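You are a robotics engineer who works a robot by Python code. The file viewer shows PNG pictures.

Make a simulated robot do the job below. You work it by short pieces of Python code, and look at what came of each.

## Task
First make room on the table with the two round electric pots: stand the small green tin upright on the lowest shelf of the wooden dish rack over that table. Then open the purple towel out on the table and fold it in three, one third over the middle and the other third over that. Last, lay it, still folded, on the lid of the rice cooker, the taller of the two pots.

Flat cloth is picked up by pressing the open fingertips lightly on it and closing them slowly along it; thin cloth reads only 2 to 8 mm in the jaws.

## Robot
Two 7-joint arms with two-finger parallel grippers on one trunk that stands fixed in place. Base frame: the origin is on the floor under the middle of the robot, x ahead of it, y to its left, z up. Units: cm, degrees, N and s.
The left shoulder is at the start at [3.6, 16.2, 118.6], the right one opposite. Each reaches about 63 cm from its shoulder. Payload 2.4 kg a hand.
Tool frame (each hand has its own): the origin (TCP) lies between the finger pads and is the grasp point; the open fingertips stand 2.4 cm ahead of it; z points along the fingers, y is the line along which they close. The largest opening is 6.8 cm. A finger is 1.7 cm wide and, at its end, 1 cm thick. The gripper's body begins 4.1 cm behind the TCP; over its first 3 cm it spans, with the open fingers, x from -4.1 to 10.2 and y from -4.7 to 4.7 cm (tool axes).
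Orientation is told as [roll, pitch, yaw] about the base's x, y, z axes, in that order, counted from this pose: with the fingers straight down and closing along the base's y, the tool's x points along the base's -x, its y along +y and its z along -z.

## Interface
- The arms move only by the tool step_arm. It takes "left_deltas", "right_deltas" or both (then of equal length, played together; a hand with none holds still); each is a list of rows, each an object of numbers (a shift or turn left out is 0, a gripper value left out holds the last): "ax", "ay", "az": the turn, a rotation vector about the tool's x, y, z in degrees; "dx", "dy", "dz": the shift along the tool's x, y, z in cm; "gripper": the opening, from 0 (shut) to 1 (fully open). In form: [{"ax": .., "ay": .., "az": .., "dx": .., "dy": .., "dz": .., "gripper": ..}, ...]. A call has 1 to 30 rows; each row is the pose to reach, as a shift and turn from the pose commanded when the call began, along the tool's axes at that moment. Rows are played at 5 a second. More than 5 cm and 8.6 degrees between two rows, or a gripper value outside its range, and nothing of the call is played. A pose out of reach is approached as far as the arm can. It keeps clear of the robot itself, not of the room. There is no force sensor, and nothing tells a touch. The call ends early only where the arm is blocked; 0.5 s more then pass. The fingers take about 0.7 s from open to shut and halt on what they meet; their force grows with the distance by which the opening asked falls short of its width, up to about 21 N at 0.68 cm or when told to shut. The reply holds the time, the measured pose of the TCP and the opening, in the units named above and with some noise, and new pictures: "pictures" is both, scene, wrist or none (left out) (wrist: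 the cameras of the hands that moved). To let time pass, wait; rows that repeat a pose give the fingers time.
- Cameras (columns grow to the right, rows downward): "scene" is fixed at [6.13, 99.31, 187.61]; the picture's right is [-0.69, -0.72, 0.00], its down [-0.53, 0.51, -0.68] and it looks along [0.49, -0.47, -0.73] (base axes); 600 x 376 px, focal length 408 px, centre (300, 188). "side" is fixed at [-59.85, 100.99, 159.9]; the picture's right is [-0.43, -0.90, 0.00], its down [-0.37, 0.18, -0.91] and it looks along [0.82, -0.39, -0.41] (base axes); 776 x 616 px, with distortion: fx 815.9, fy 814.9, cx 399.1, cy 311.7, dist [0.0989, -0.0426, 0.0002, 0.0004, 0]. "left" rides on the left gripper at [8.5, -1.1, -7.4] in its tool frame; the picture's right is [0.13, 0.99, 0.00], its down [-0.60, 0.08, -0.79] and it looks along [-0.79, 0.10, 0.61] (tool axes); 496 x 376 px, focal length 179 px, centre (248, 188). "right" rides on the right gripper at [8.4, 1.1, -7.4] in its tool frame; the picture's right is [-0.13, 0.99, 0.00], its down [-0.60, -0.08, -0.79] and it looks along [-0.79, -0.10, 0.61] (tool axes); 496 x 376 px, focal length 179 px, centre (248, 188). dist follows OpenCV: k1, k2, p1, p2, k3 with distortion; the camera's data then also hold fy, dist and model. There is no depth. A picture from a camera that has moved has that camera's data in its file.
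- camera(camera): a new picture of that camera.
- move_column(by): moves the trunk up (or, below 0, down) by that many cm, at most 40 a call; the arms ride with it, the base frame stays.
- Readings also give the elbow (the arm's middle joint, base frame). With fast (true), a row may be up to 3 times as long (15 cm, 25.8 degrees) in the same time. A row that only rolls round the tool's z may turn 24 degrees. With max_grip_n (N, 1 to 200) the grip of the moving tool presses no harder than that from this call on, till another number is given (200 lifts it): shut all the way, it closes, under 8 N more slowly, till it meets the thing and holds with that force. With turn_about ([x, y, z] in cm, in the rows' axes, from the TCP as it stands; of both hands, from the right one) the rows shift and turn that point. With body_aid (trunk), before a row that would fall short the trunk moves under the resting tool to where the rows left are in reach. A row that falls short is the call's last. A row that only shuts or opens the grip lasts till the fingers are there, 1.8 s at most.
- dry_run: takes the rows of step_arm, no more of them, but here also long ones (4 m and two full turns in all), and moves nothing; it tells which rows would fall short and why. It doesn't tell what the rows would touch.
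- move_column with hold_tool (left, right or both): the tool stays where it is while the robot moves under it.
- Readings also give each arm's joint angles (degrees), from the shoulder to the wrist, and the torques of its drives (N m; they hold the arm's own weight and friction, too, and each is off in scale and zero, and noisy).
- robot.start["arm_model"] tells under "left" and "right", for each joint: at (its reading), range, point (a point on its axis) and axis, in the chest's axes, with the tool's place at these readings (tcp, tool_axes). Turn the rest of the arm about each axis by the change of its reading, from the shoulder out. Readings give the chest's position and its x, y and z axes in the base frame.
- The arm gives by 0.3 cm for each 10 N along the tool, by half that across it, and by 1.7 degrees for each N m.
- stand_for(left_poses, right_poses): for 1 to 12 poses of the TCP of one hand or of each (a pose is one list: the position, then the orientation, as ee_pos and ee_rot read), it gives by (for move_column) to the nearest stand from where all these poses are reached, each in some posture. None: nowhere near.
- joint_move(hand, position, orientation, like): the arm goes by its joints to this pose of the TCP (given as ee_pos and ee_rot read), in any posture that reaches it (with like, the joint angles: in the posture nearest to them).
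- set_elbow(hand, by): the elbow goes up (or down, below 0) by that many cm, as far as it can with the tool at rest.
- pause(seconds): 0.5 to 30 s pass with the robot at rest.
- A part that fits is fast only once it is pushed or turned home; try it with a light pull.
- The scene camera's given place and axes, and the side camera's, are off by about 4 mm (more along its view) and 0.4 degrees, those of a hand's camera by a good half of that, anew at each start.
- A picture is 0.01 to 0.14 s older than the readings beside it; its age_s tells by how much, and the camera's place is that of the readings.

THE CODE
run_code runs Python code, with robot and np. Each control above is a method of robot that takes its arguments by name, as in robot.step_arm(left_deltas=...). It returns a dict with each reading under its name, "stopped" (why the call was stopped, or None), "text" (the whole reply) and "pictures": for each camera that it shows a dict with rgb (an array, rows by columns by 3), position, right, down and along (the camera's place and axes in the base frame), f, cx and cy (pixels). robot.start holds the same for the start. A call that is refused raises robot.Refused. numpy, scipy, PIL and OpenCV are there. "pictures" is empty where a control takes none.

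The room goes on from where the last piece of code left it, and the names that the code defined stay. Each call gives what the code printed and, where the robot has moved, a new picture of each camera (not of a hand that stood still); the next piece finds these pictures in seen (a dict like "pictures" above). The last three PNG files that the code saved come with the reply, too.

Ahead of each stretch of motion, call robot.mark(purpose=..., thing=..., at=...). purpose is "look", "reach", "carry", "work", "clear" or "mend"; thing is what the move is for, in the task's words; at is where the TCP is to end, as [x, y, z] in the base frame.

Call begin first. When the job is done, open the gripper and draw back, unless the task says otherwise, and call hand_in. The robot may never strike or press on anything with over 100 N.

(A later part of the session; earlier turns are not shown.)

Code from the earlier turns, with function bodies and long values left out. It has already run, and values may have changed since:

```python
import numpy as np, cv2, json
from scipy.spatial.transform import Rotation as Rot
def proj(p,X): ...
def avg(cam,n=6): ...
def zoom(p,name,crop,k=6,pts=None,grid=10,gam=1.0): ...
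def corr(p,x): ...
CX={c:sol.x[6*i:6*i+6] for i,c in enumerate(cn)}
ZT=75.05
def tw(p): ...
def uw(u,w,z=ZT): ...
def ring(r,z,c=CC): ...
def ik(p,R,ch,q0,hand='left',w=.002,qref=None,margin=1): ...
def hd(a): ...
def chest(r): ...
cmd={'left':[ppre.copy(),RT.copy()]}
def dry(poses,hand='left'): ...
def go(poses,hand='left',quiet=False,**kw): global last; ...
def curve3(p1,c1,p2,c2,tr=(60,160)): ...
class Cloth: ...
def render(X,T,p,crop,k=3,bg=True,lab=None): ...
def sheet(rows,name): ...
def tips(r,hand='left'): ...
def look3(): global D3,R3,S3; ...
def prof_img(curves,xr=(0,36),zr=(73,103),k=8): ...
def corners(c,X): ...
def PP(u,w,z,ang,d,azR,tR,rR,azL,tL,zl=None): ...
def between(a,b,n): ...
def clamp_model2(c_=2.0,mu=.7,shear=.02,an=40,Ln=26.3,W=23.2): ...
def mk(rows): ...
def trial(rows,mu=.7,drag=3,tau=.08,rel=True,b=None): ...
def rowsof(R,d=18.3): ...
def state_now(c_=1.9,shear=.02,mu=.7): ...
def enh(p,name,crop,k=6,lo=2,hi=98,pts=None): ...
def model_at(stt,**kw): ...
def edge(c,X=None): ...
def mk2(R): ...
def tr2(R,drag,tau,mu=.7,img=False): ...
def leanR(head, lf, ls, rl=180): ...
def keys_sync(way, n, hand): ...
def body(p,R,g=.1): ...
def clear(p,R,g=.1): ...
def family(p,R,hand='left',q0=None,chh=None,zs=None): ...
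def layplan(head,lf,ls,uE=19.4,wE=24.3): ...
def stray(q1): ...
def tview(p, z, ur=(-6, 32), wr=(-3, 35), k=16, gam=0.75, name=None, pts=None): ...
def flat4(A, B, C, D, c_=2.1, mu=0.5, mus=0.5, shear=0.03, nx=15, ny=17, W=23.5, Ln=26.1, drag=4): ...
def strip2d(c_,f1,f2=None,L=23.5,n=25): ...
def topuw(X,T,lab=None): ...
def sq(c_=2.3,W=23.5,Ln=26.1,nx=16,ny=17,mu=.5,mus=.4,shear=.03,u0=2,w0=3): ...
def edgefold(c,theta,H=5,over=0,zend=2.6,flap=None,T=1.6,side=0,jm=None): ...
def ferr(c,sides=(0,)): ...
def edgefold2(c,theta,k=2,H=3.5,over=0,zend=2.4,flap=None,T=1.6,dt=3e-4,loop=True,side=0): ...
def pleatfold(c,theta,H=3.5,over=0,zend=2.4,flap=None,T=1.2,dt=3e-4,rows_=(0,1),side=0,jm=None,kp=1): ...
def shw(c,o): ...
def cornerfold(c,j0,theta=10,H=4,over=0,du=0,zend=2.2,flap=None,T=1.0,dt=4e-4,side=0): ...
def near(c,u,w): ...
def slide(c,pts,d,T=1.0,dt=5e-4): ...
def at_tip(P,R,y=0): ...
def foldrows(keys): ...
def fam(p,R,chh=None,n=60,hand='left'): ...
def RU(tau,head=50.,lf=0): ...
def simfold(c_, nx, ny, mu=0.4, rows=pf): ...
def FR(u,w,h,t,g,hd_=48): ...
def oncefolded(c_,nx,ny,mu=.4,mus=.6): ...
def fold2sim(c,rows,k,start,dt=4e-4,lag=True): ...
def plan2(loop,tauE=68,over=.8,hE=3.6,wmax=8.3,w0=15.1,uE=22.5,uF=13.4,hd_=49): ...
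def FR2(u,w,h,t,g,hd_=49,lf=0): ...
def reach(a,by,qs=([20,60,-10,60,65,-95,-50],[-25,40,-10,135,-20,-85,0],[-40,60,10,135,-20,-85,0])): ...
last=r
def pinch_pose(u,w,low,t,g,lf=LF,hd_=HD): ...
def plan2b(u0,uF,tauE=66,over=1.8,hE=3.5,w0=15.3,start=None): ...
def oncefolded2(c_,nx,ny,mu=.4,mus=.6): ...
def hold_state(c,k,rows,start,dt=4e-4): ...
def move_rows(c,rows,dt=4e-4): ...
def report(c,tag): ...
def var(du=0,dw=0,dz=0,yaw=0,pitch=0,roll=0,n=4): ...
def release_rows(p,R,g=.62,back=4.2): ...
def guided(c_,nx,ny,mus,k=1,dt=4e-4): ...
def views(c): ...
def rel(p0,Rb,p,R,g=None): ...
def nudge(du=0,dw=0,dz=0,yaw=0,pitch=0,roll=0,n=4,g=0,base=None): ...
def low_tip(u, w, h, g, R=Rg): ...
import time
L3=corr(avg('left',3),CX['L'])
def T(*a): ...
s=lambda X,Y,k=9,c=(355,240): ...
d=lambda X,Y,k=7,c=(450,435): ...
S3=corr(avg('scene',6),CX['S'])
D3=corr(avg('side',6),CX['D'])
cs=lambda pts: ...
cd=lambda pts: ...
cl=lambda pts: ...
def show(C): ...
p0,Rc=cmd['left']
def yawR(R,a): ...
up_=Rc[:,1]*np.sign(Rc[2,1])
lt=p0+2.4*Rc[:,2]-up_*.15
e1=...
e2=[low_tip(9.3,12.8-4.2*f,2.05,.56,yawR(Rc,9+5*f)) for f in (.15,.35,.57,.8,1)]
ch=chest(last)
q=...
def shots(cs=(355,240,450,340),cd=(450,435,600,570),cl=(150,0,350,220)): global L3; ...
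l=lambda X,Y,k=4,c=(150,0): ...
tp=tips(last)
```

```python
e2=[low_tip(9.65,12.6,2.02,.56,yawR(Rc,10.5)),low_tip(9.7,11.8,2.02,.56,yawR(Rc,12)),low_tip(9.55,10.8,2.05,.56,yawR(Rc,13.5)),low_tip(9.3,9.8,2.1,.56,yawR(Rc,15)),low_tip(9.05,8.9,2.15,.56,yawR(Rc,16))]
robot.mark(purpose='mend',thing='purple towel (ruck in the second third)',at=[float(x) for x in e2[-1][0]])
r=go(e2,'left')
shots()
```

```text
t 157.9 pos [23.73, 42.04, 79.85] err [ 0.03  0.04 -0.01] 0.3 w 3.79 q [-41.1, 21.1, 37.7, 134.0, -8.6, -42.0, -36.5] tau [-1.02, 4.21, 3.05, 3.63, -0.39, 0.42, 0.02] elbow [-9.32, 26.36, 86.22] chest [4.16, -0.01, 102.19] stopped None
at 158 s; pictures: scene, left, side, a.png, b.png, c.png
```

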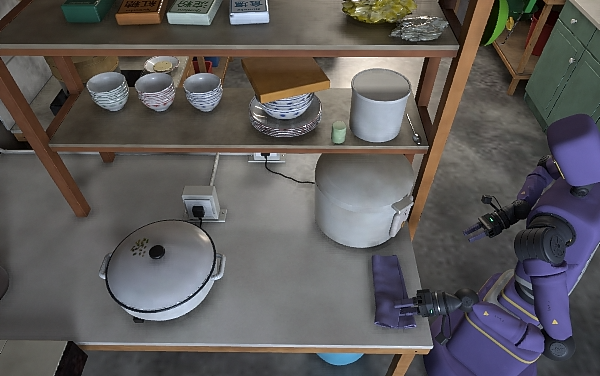

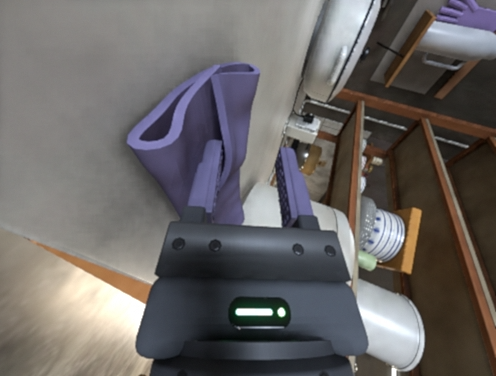

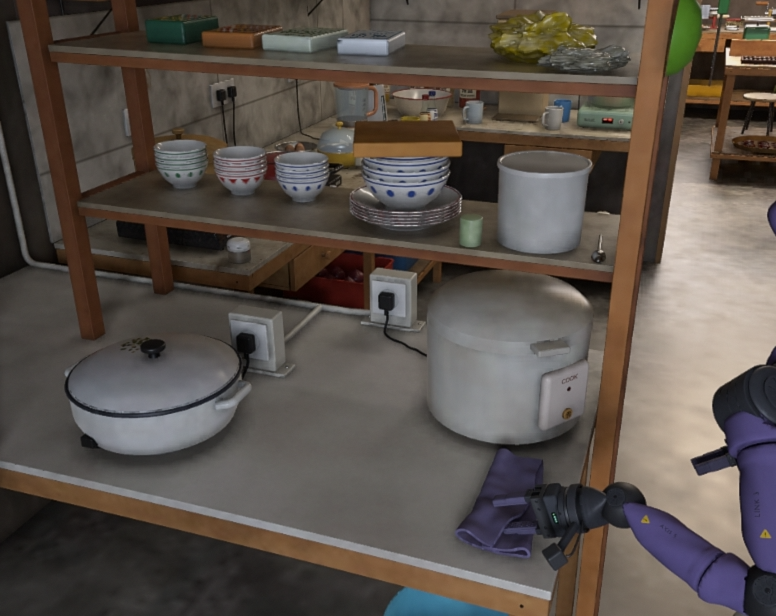

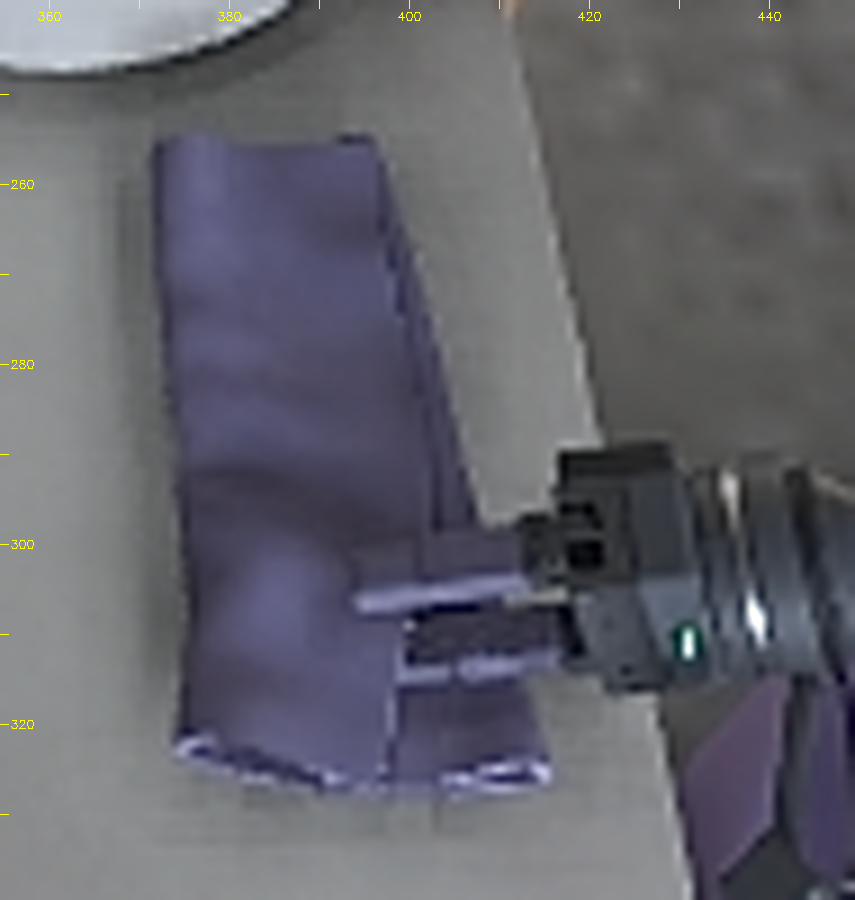

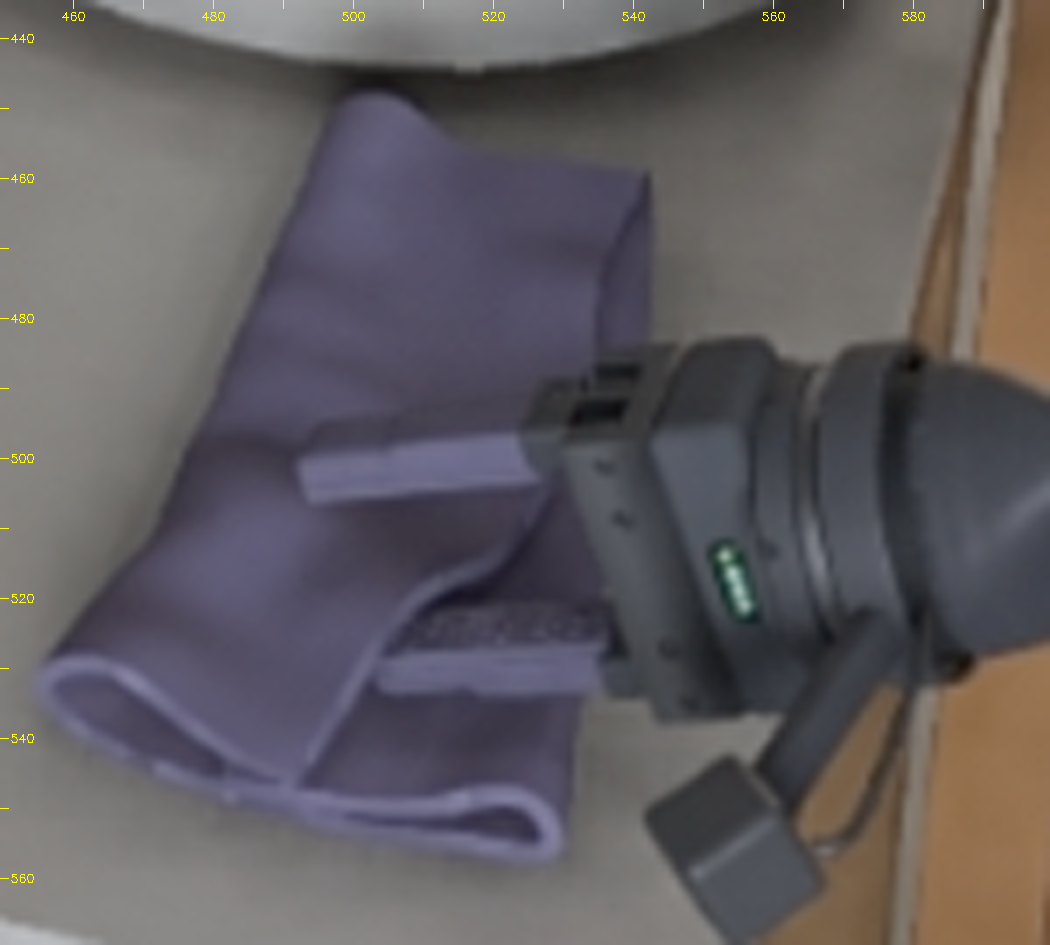

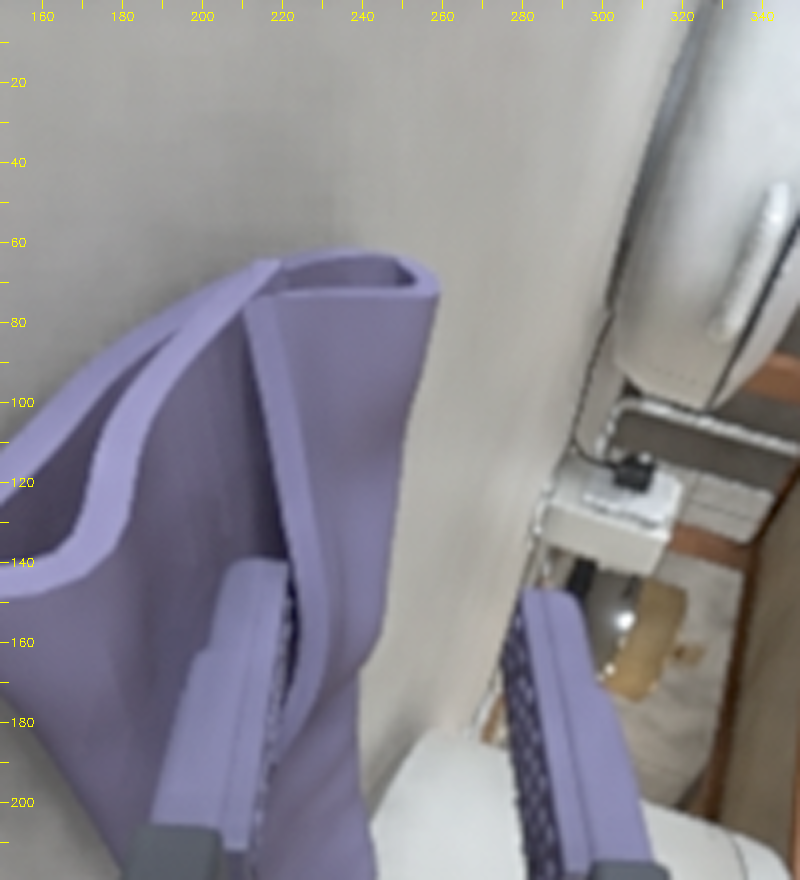

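```python
print('A',T(s(385,782),d(295,782),l(258,298)))
print('apex',T(s(178,748),d(42,690),l(438,290)))
cd=lambda pts:[(450+x/7,435+y/7) for x,y in pts]
cl=lambda pts:[(150+x/4,y/4) for x,y in pts]
hem_d=cd([(295,782),(318,745),(340,710),(362,675),(382,645),(402,618),(425,597),(460,578),(492,558),(520,515),(545,485)])
hem_l=cl([(258,298),(274,370),(290,450),(305,540),(315,620),(313,680),(298,720),(280,745)])
show(curve3(L3,hem_l,D3,hem_d,(5,25)))
tp=tips(last);print(np.c_[np.array([tw(x) for x in tp]),tp[:,2]-ZT].round(2))
zoom(L3,'c.png',(170,105,280,215),9,gam=.7,pts=tp)
zoom(D3,'b.png',(480,500,540,555),16,gam=.6,pts=tp,grid=5)
zoom(S3,'a.png',(372,290,422,335),20,gam=.7,grid=5,pts=tp)
```

```text
A (array([9.52, 4.37, 1.6 ]), array([0.2 , 0.14, 0.11]))
apex (array([15.63,  5.71,  1.69]), array([0.22, 0.35, 0.53]))
[9.67 4.35] 1.44 0.64
[9.48 5.13] 1.73 0.09
[9.21 6.06] 2.09 0.12
[8.83 7.24] 2.51 0.08
[8.47 8.47] 2.86 0.1
[8.04 9.45] 3.03 0.06
[ 7.67 10.2 ] 2.92 0.08
[ 7.48 10.91] 2.63 0.09
[[ 9.05  9.74  2.12]
 [ 8.67  9.7   1.2 ]
 [ 9.14  8.04  2.16]
 [ 8.76  8.    1.23]
 [10.47  9.89  5.63]
 [10.84  9.93  6.56]
 [10.56  8.19  5.67]
 [10.93  8.23  6.6 ]]
at 158 s; pictures: c.png, b.png, a.png
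```

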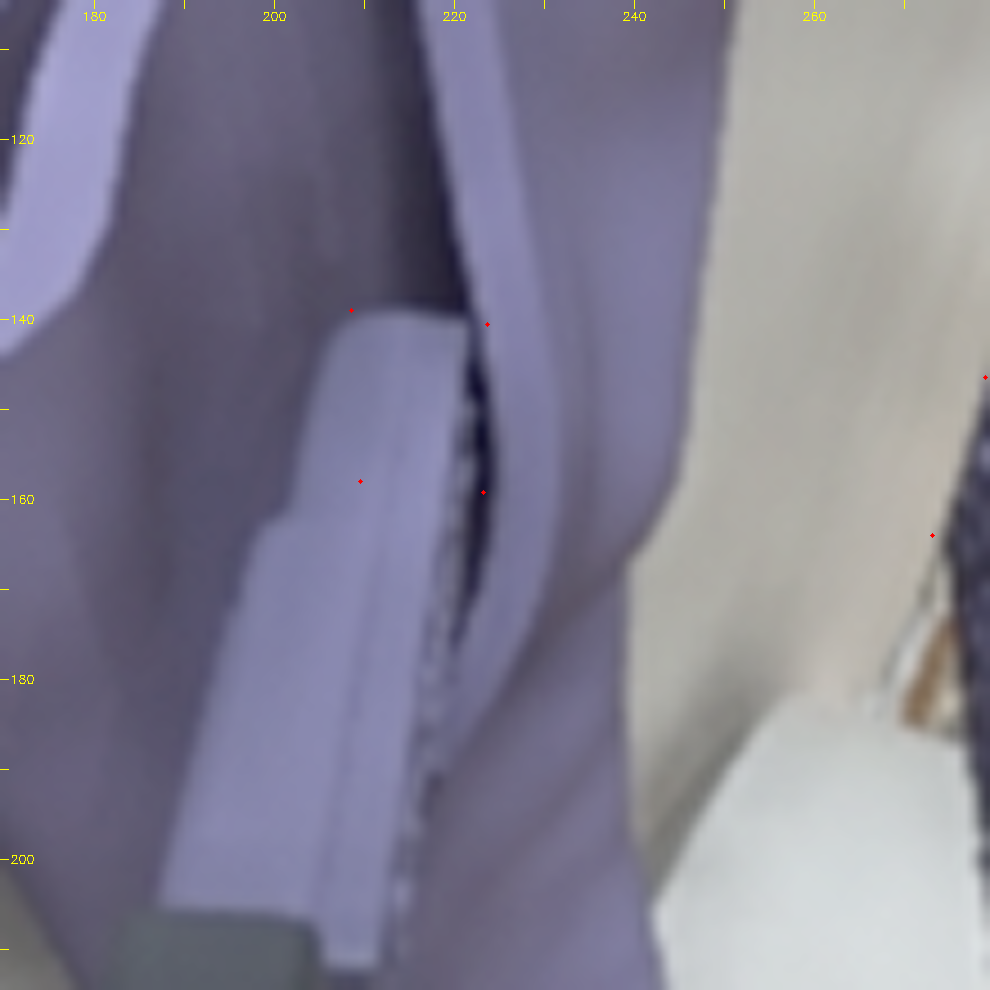

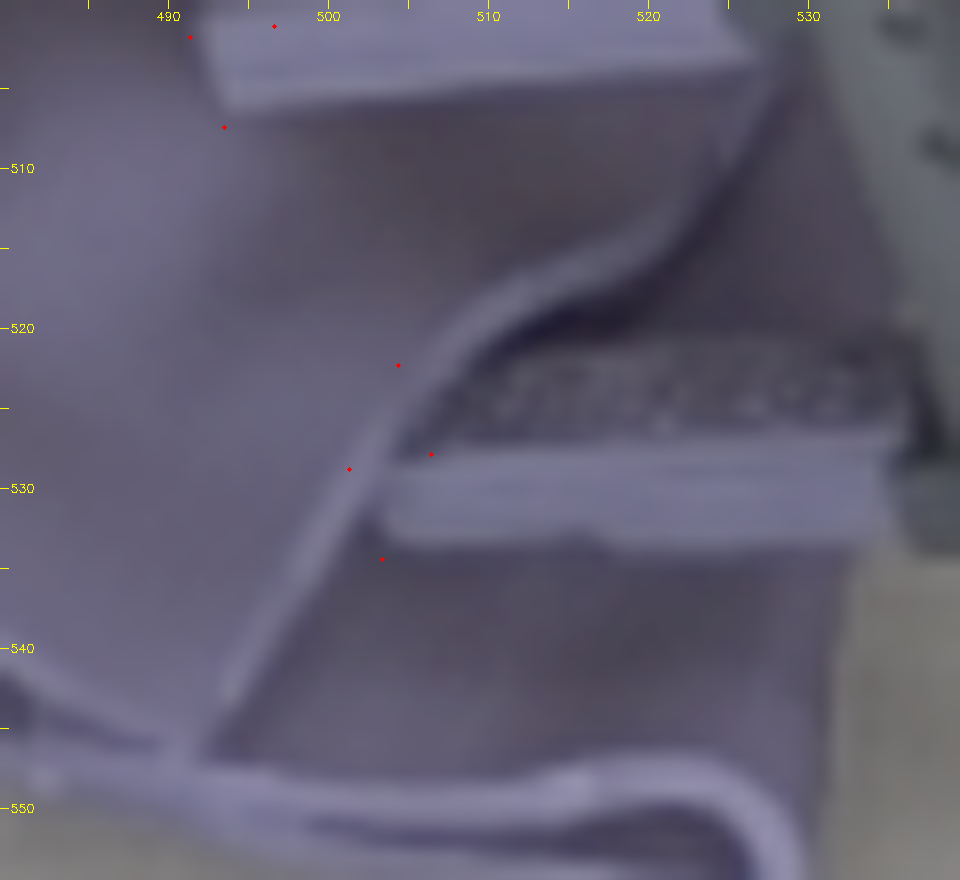

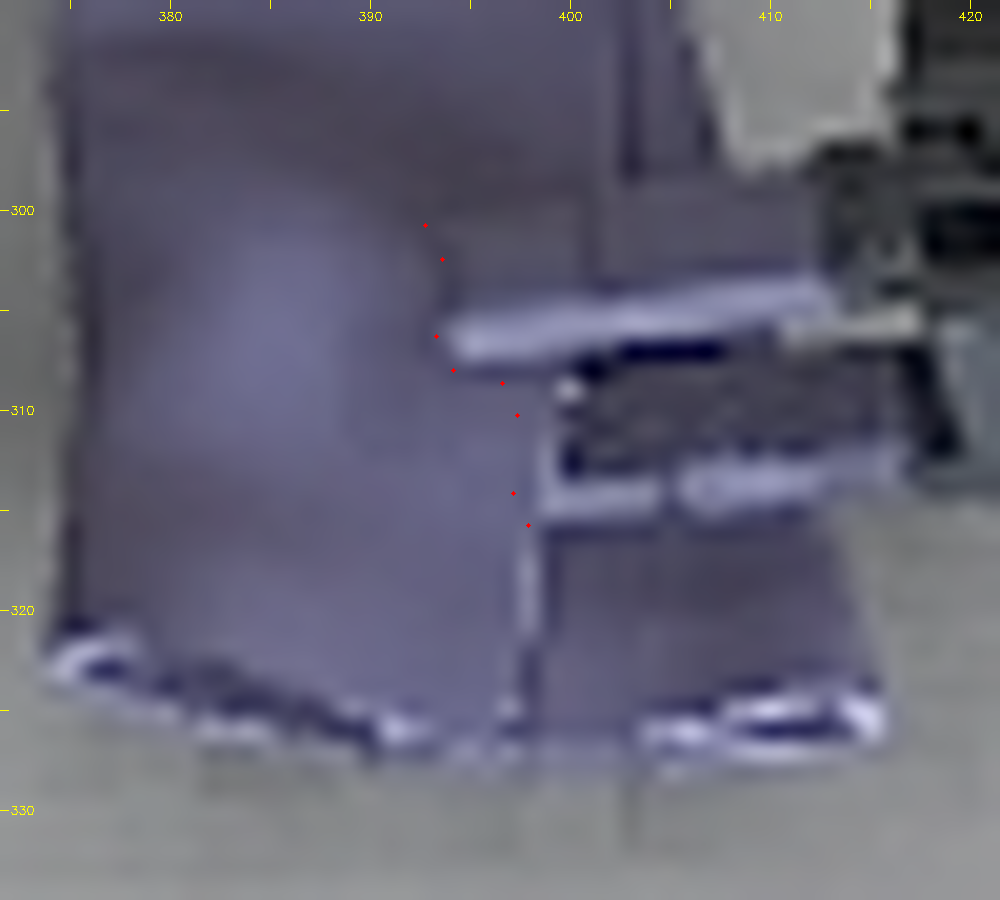

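```python
Rc2=yawR(Rc,16)
f1=[low_tip(9.5,8.9,1.95,.42,Rc2),low_tip(9.95,8.9,1.76,.28,Rc2),low_tip(10.0,8.9,1.8,.14,Rc2),low_tip(10.0,8.9,1.95,0,Rc2),low_tip(10.0,8.9,2.05,0,Rc2),low_tip(10.0,8.9,2.05,0,Rc2)]
robot.mark(purpose='work',thing='purple towel (second third)',at=[float(x) for x in f1[-1][0]])
r=go(f1,'left')
shots()
```

```text
t 159.3 pos [23.98, 42.42, 78.12] err [ 0.11  0.16 -0.01] 0.3 w 0.27 q [-38.9, 19.9, 35.6, 129.7, -11.2, -38.5, -36.3] tau [-1.32, 4.08, 3.17, 4.16, -0.33, 0.43, 0.03] elbow [-9.08, 25.47, 85.55] chest [4.17, -0.01, 102.19] stopped None
at 159 s; pictures: scene, left, side, a.png, b.png, c.png
```

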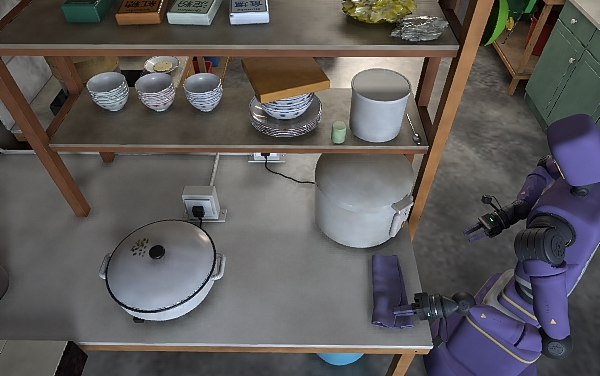

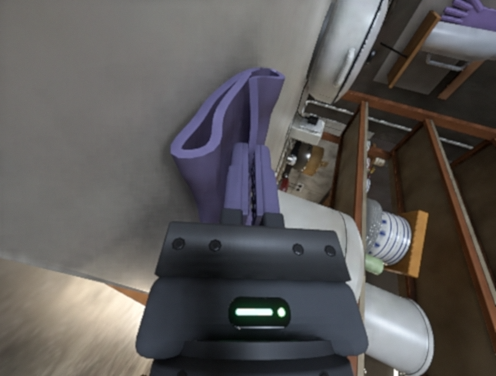

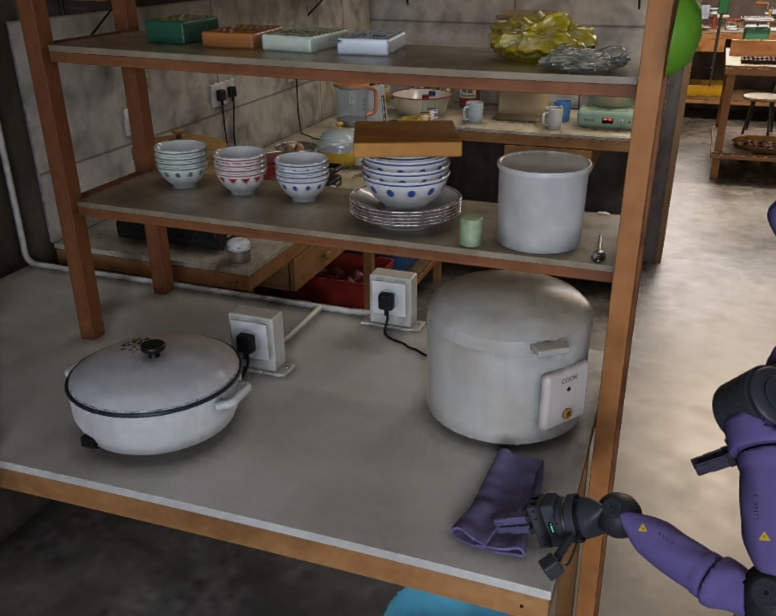

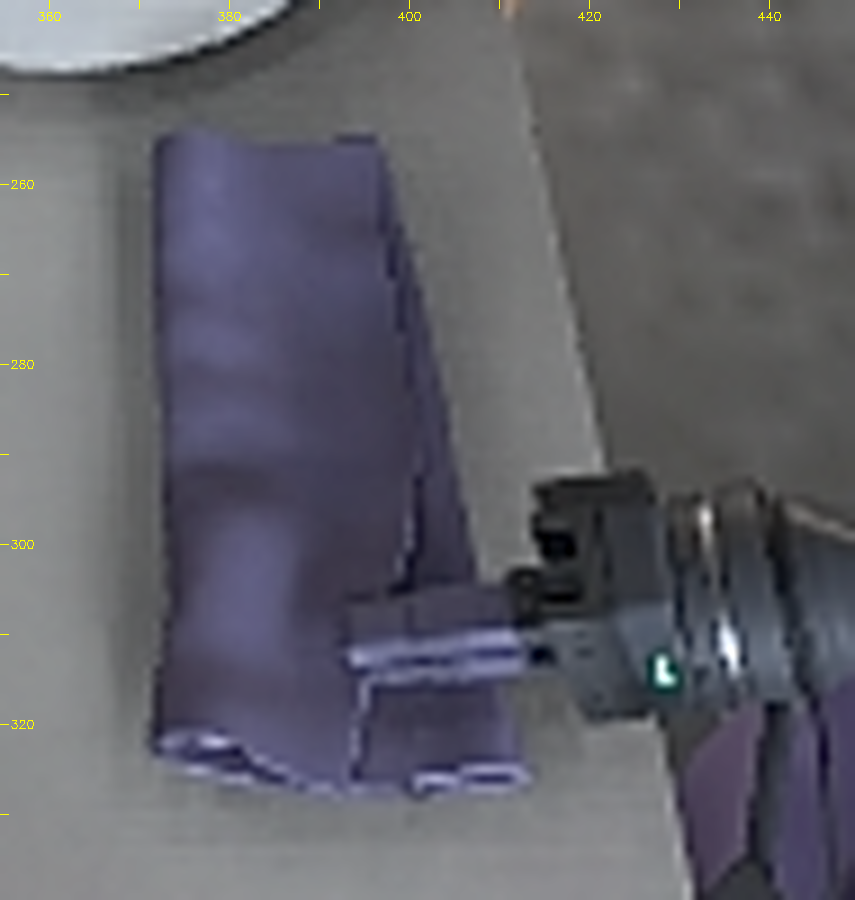

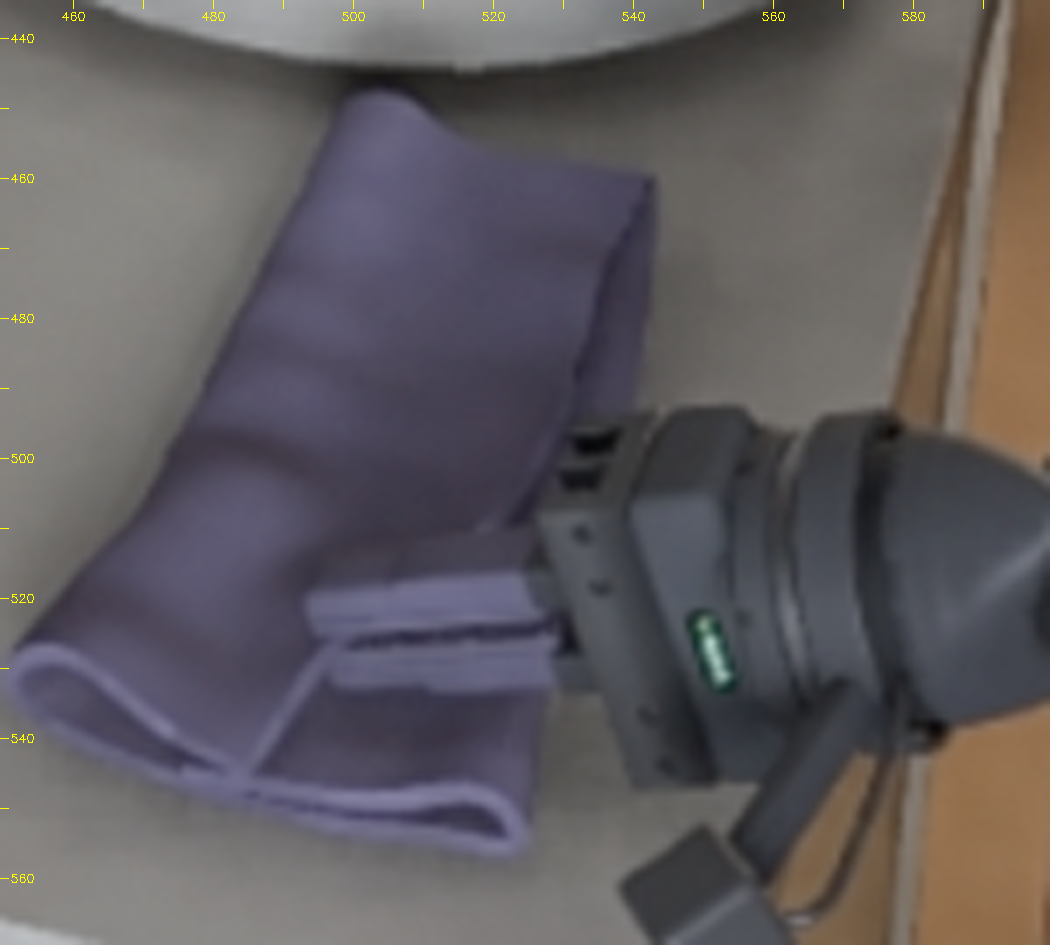

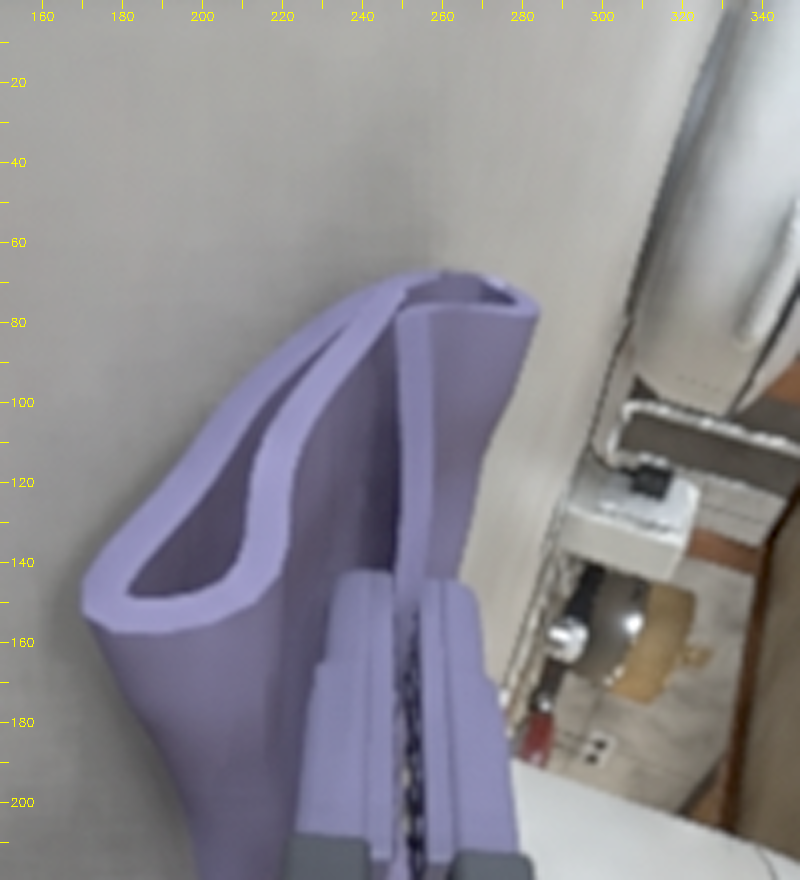

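```python
def mid(u,w,h,R,g=0): return (at_tip(uw(u,w,ZT+h),R),R,g)
f2=[mid(9.95,8.9,2.9,yawR(Rc,16)),mid(9.3,8.9,3.4,yawR(Rc,19)),mid(8.4,8.9,3.6,yawR(Rc,24)),mid(7.5,8.9,3.55,yawR(Rc,28)),mid(6.9,8.9,3.35,yawR(Rc,31)),mid(6.7,8.9,3.15,yawR(Rc,32))]
print(dry(f2,'left'))
q=np.array(last['left_joint angles'],float);ch=chest(last)
for a in f2:
    q,e,ea=ik(a[0],a[1],ch,q);print(np.round(q),round(e,2),round(ea,1),clear(*a))
robot.mark(purpose='work',thing='purple towel (second third)',at=[float(x) for x in f2[-1][0]])
r=go(f2,'left')
time.sleep(.5)
shots()
```

```text
every row is in reach
[-39.  21.  36. 130. -10. -40. -36.] 0.0 0.0 {'tipz': np.float64(1.96), 'bodyz': np.float64(0.9), 'cook': np.float64(22.0), 'xmax': np.float64(26.3)}
[-38.  19.  35. 133. -12. -44. -36.] 0.0 0.0 {'tipz': np.float64(2.46), 'bodyz': np.float64(1.4), 'cook': np.float64(21.8), 'xmax': np.float64(25.8)}
[-35.  15.  33. 136. -17. -51. -37.] 0.0 0.0 {'tipz': np.float64(2.66), 'bodyz': np.float64(1.6), 'cook': np.float64(21.5), 'xmax': np.float64(25.2)}
[-32.  11.  31. 138. -22. -55. -37.] 0.0 0.0 {'tipz': np.float64(2.61), 'bodyz': np.float64(1.6), 'cook': np.float64(21.3), 'xmax': np.float64(24.6)}
[-30.   8.  29. 139. -26. -57. -36.] 0.0 0.0 {'tipz': np.float64(2.41), 'bodyz': np.float64(1.4), 'cook': np.float64(21.1), 'xmax': np.float64(24.2)}
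[-30.   7.  29. 139. -28. -57. -36.] 0.0 0.0 {'tipz': np.float64(2.21), 'bodyz': np.float64(1.2), 'cook': np.float64(21.0), 'xmax': np.float64(24.1)}
t 161.0 pos [22.07, 39.54, 79.11] err [0.1  0.04 0.02] 0.3 w 0.27 q [-30.3, 6.7, 28.9, 139.5, -27.9, -57.5, -36.5] tau [-0.7, 2.11, 1.74, 5.01, -0.52, 0.42, 0.03] elbow [-7.49, 20.15, 82.24] chest [4.19, -0.04, 102.19] stopped None
at 161 s; pictures: scene, left, side, a.png, b.png, c.png
```

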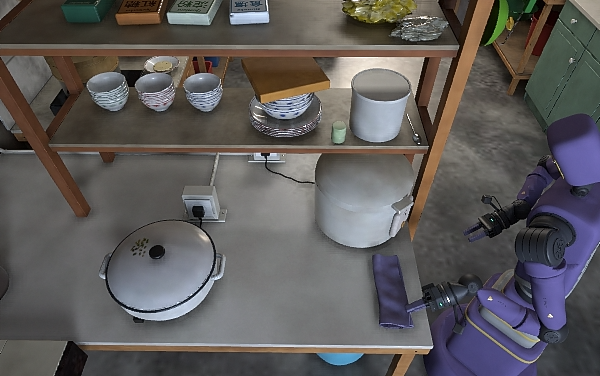

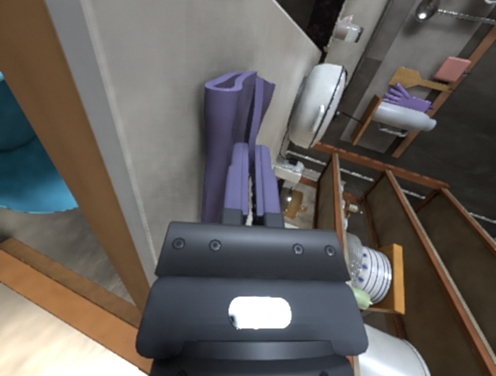

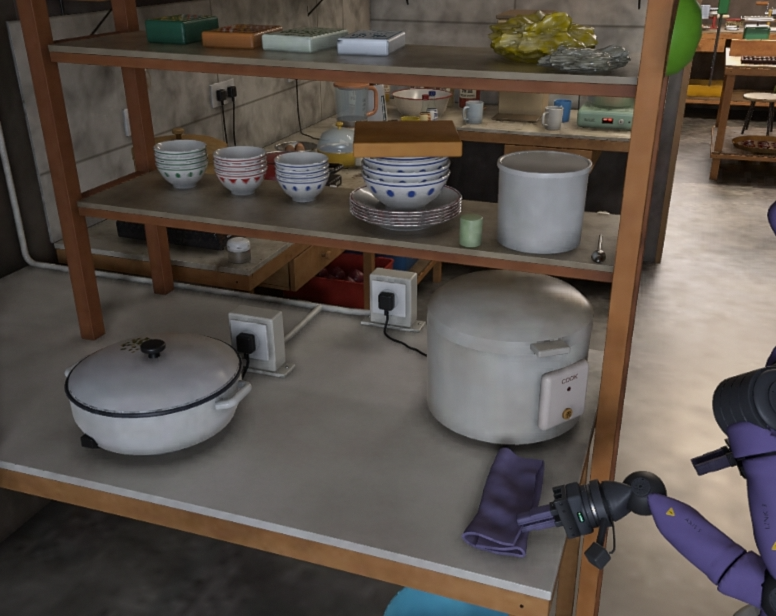

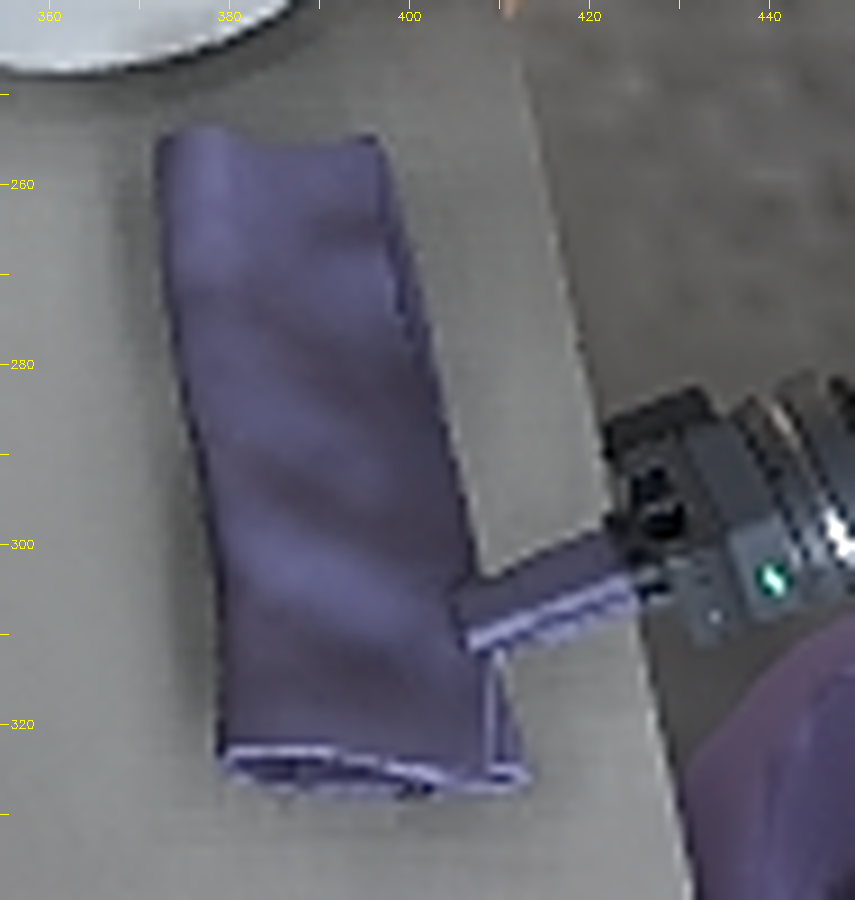

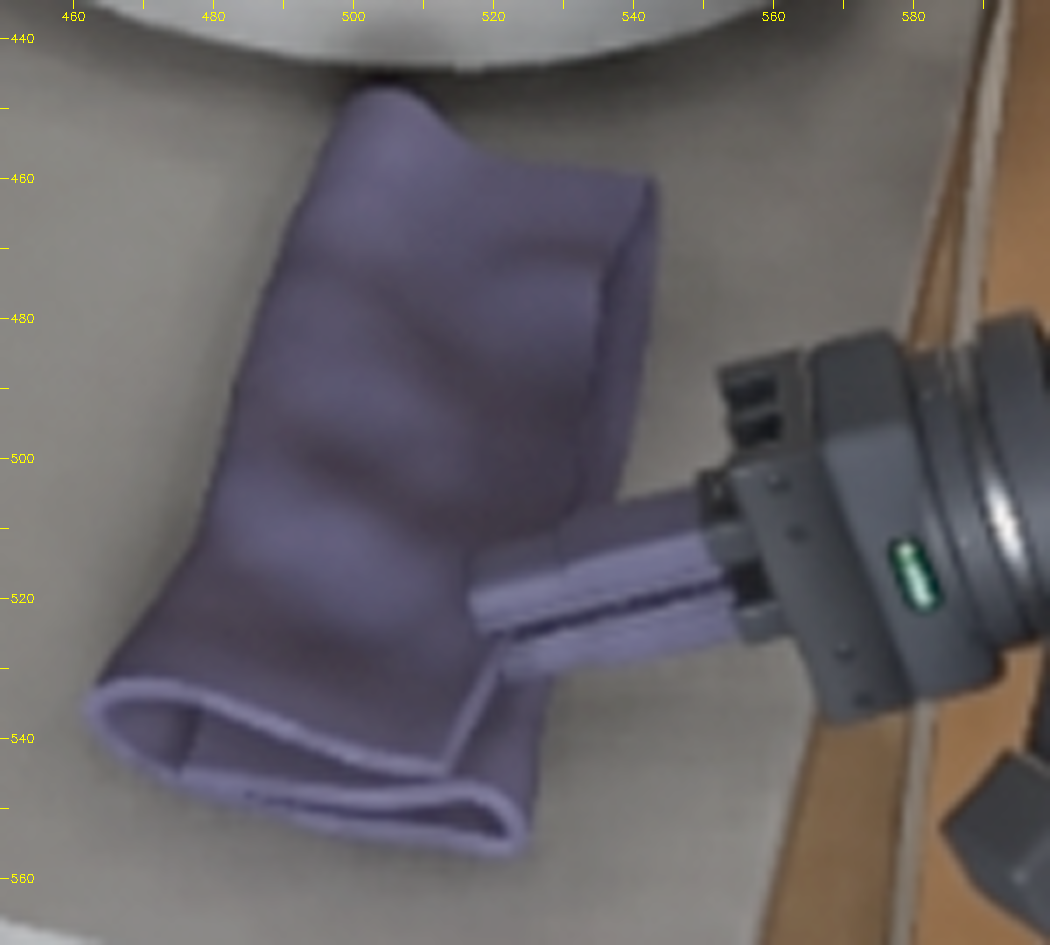

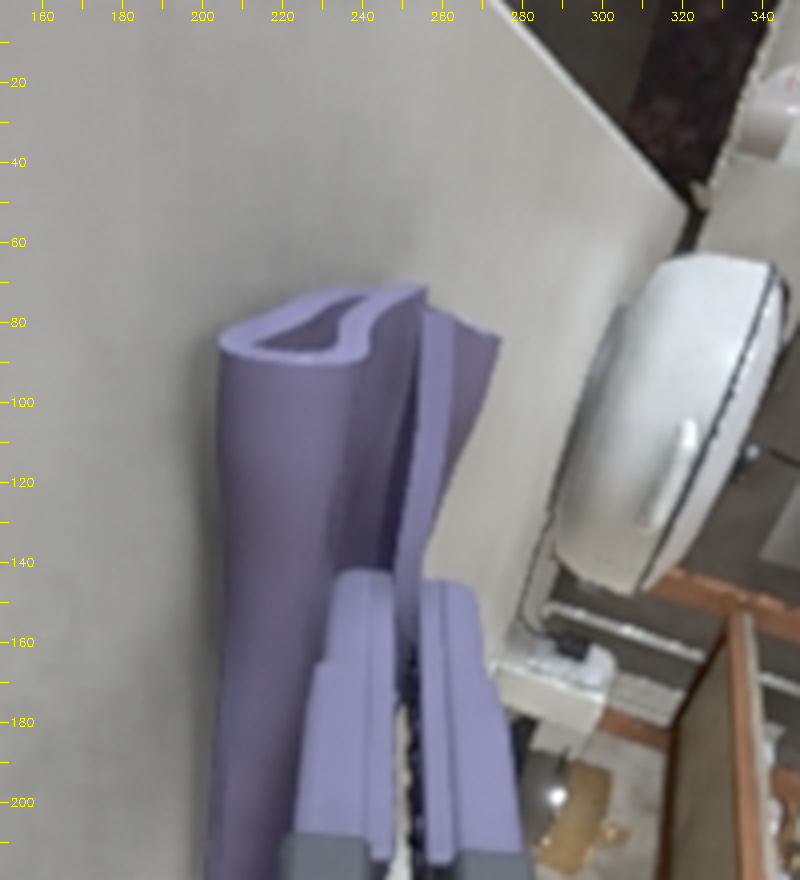

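```python
print([n for n in Cloth.__dict__])
import os;print(os.cpu_count())
try:
    import numba;print('numba')
except Exception as e: print(e)
import shutil;print(shutil.which('gcc'),shutil.which('cc'))
```

```text
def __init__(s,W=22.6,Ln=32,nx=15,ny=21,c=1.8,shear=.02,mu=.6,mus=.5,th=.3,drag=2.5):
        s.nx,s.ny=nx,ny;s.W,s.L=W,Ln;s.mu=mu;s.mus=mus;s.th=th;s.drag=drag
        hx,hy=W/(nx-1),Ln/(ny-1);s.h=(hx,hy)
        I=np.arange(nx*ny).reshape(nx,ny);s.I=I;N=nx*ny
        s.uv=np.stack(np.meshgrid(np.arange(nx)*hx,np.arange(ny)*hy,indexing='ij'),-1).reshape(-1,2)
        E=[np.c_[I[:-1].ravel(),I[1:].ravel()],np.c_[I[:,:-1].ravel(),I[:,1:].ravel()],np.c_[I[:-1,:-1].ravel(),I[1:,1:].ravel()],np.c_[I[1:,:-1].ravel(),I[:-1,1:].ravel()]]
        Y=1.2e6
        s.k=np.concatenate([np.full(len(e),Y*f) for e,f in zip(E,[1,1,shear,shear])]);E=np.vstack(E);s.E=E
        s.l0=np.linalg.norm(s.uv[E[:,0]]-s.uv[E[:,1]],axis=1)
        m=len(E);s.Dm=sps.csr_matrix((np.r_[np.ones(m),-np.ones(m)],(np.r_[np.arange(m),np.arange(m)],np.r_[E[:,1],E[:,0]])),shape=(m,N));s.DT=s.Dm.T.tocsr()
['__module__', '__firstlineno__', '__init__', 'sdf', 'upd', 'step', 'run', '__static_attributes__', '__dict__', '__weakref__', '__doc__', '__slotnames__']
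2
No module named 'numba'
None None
at 161 s; pictures: none, as the robot has not moved
```

```python
import copy
def letter(c_,nx=13,ny=22,mu=.4,mus=.6,u0=5.3,w0=5.0,shear=.04):
    c=Cloth(W=23.7,Ln=26.5,nx=nx,ny=ny,th=.36,c=c_,mu=mu,mus=mus,shear=shear,drag=10);c.cooker=False
    # profile from the inner flap's edge, round the first fold, along the base, round the second fold
    pts=[(7.9,.65),(5,.7),(2.5,1.1),(1.1,1.6),(.35,1.45),(0,.85),(.35,.3),(1.1,.18),(4,.18),(7.4,.18),(8.4,.5),(8.85,1.2),(8.5,2.0),(7.5,2.4),(5,2.2),(2.5,2.1),(0,2.15),(-2,2.15)]
    P=np.array(pts);sl=np.r_[0,np.cumsum(np.linalg.norm(np.diff(P,axis=0),axis=1))]
    x=np.interp(c.uv[:,1],sl,P[:,0]);z=np.interp(c.uv[:,1],sl,P[:,1])
    c.X=np.array([uw(u0+xx,w0+a,ZT+zz) for xx,zz,a in zip(x,z,c.uv[:,0])]);c.run(.6,dt=4e-4);c.drag=2;return c
def sect(c,i): 
    X=c.X[c.I[i]];return np.array([tw(p) for p in X]),X[:,2]
t0=time.time();LC={}
for c_ in (1.5,1.9,2.3):
    LC[c_]=letter(c_);print(time.time()-t0)
ims=[]
for c_ in LC:
    q,z=sect(LC[c_],0);q2,z2=sect(LC[c_],6)
    ims.append([prof_img([(q[:,0],z),(q2[:,0],z2)],xr=(0,20),zr=(74,80),k=40)])
sheet(ims,'a.png')
```

```text
1.629709243774414
3.3259127140045166
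5.1343607902526855
at 161 s; pictures: a.png
```

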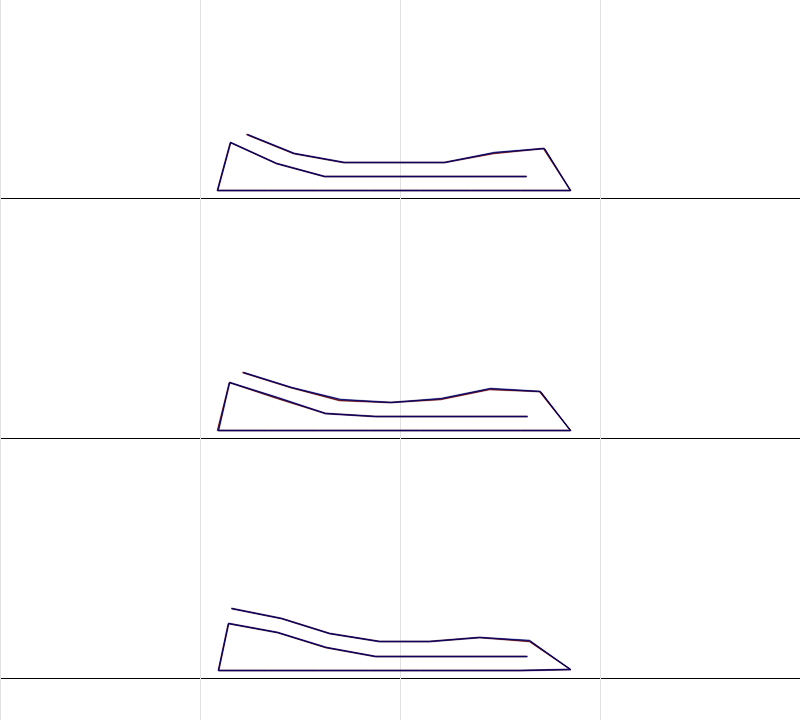

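```python
def vcam(pos,at,f=900,wh=(300,300)):
    pos=np.array(pos,float);al=np.array(at,float)-pos;al/=np.linalg.norm(al);ri=np.cross(al,[0,0,1]);ri/=np.linalg.norm(ri);dn=np.cross(al,ri)
    return dict(position=pos,along=al,right=ri,down=dn,f=f,cx=wh[0]/2,cy=wh[1]/2,rgb=np.zeros((wh[1],wh[0],3),np.uint8))
def views(c,lab='',dirs=((135,10),(225,10),(-45,-25),(200,60))):
    m=c.X.mean(0);out=[]
    for az,el in dirs:
        d_=np.array([np.cos(np.radians(az))*np.cos(np.radians(el)),np.sin(np.radians(az))*np.cos(np.radians(el)),np.sin(np.radians(el))])
        p=vcam(m+100*d_,m,f=780,wh=(240,240));im=render(c.X,c.T,p,(0,0,240,240),1,False,lab)
        for idx in (c.I[0],c.I[-1],c.I[:,0],c.I[:,-1]):
            cv2.polylines(im,[np.round(proj(p,c.X[idx])).astype(np.int32)],False,(0,0,0),1,cv2.LINE_AA)
        out.append(im)
    return out
def clampat(c,sel,P,R):
    # squeeze the chosen vertices into a stack and hold them in the tool frame (R, origin P)
    c.pin=np.where(sel)[0];lay=np.digitize(c.uv[c.pin,1],[8.6,18.0]);zz=np.array([.54,.18,.9])[lay]
    X0=c.X[c.pin].copy();X1=X0.copy();X1[:,2]=ZT+zz;c.run(.2,lambda s_:X0+(X1-X0)*s_,dt=4e-4);c.loc=(X1-P)@R
def play(c,poses,T=.2):
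    for P,R in poses:
        X0=c.X[c.pin].copy();X1=P+c.loc@R.T;c.run(T,lambda s_:X0+(X1-X0)*s_,dt=3.5e-4)
def UW(X): return np.c_[(X[:,0]-12.1+X[:,1]-42.95)*.70711,(X[:,0]-12.1-X[:,1]+42.95)*.70711,X[:,2]-ZT]
t0=time.time();LC={c_:letter(c_,nx=13,ny=30) for c_ in (1.7,2.2)};print(time.time()-t0)
rows_=[];HC={}
ua=hd(45);wa=hd(-45)
for c_ in LC:
    c=copy.deepcopy(LC[c_]);q=UW(c.X);sel=(abs(q[:,0]-9.7)<1.0)&(q[:,1]<7.3)
    P0=uw(9.7,7.0,ZT+.54);clampat(c,sel,P0,np.eye(3))
    Rt=lambda a:Rot.from_rotvec(ua*np.radians(a)).as_matrix()
    print((Rt(35)@wa).round(2))
    ps=[(P0+[0,0,27*f]+wa*12*f*f,Rt(35*min(1,4*f))) for f in np.linspace(0,1,12)[1:]]
    play(c,ps[:5]);rows_.append(views(c,'c%.1f mid'%c_));play(c,ps[5:]+ps[-1:]*6);rows_.append(views(c,'hang'));HC[c_]=c
    print(time.time()-t0)
sheet(rows_,'a.png')
```

```text
4.3035829067230225
[ 0.58 -0.58 -0.57]
16.68596625328064
[ 0.58 -0.58 -0.57]
27.705869913101196
at 161 s; pictures: a.png
```

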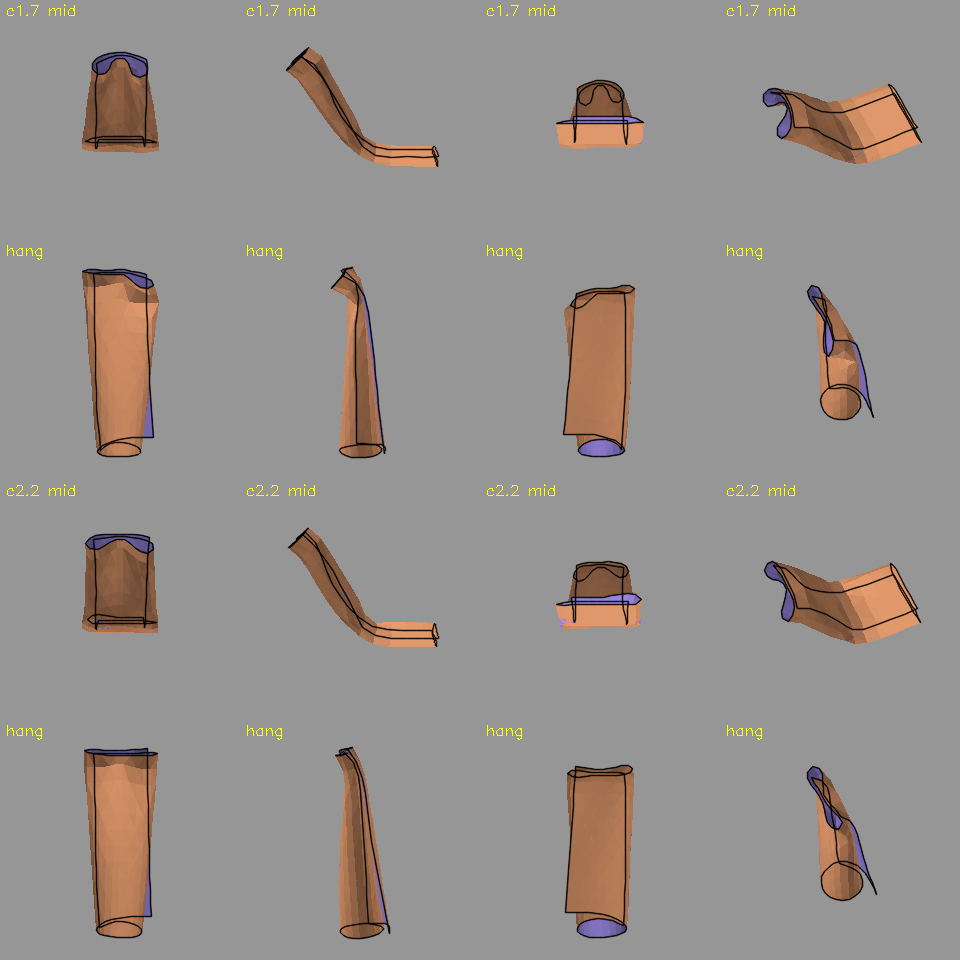

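```python
def topv(c,lab='',k=1):
    m=uw(17.5,44,100);p=vcam(m+[0,0,120]-wa*.5,m,f=900,wh=(240,240));im=render(c.X,c.T,p,(0,0,240,240),1,False,lab)
    for rr,z in((15.1,97.3),(12.5,100)): cv2.polylines(im,[np.round(proj(p,ring(rr,z))).astype(np.int32)],False,(0,0,0),1)
    cv2.polylines(im,[np.round(proj(p,[uw(0,46.05,100),uw(40,46.05,100)])).astype(np.int32)],False,(200,0,0),1)
    for idx in (c.I[0],c.I[-1],c.I[:,0],c.I[:,-1]): cv2.polylines(im,[np.round(proj(p,c.X[idx])).astype(np.int32)],False,(0,0,0),1,cv2.LINE_AA)
    return im
def secs(c,ax=1,zr=(97,105)):
    q=UW(c.X);return prof_img([(q[c.I[i],ax],c.X[c.I[i],2]) for i in (0,4,8,12)],xr=(32,50),zr=(zr[0],zr[0]+240/20),k=20)
def moved(c,ang,P0,P1):
    c=copy.deepcopy(c);Rz=Rot.from_euler('z',ang,degrees=True).as_matrix();c.X=(c.X-P0)@Rz.T+P1;c.V=c.V@Rz.T;c.cooker=True;return c,Rz
rows_=[];t0=time.time()
for c_ in HC:
    Ph=P0+[0,0,27]+wa*12
    P1=uw(27.5,40.7,124.5);c,Rz=moved(HC[c_],90,Ph,P1);c.mu=.3
    print('bottom',UW(c.X[c.I[-1]]).mean(0),c.X[:,2].min())
    way=np.array([(27.5,124.5),(26,122),(23,119.5),(19.5,116.5),(16,113),(13,109.5),(10.7,106),(9,103.3),(8,101.8)])
    ps=[(uw(u,40.7,z),Rz@Rt(35)) for u,z in way]
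    play(c,ps[:5],.25);rows_.append(views(c,'c%.1f mid'%c_)+[topv(c)]);play(c,ps[5:]+ps[-1:],.25);c.pin=None;c.run(.7,dt=3.5e-4);rows_.append(views(c,'laid')[1:]+[topv(c),secs(c)])
    print(time.time()-t0,UW(c.X).min(0),UW(c.X).max(0))
sheet(rows_,'a.png')
```

```text
bottom [28.67 40.64 27.47] 102.08710138269795
11.004192352294922 [ 4.86 33.67 23.29] [29.1  45.42 27.  ]
bottom [29.21 40.66 27.55] 102.11241229151847
20.768693447113037 [ 5.2  34.75 23.97] [29.65 45.49 27.74]
at 161 s; pictures: a.png
```

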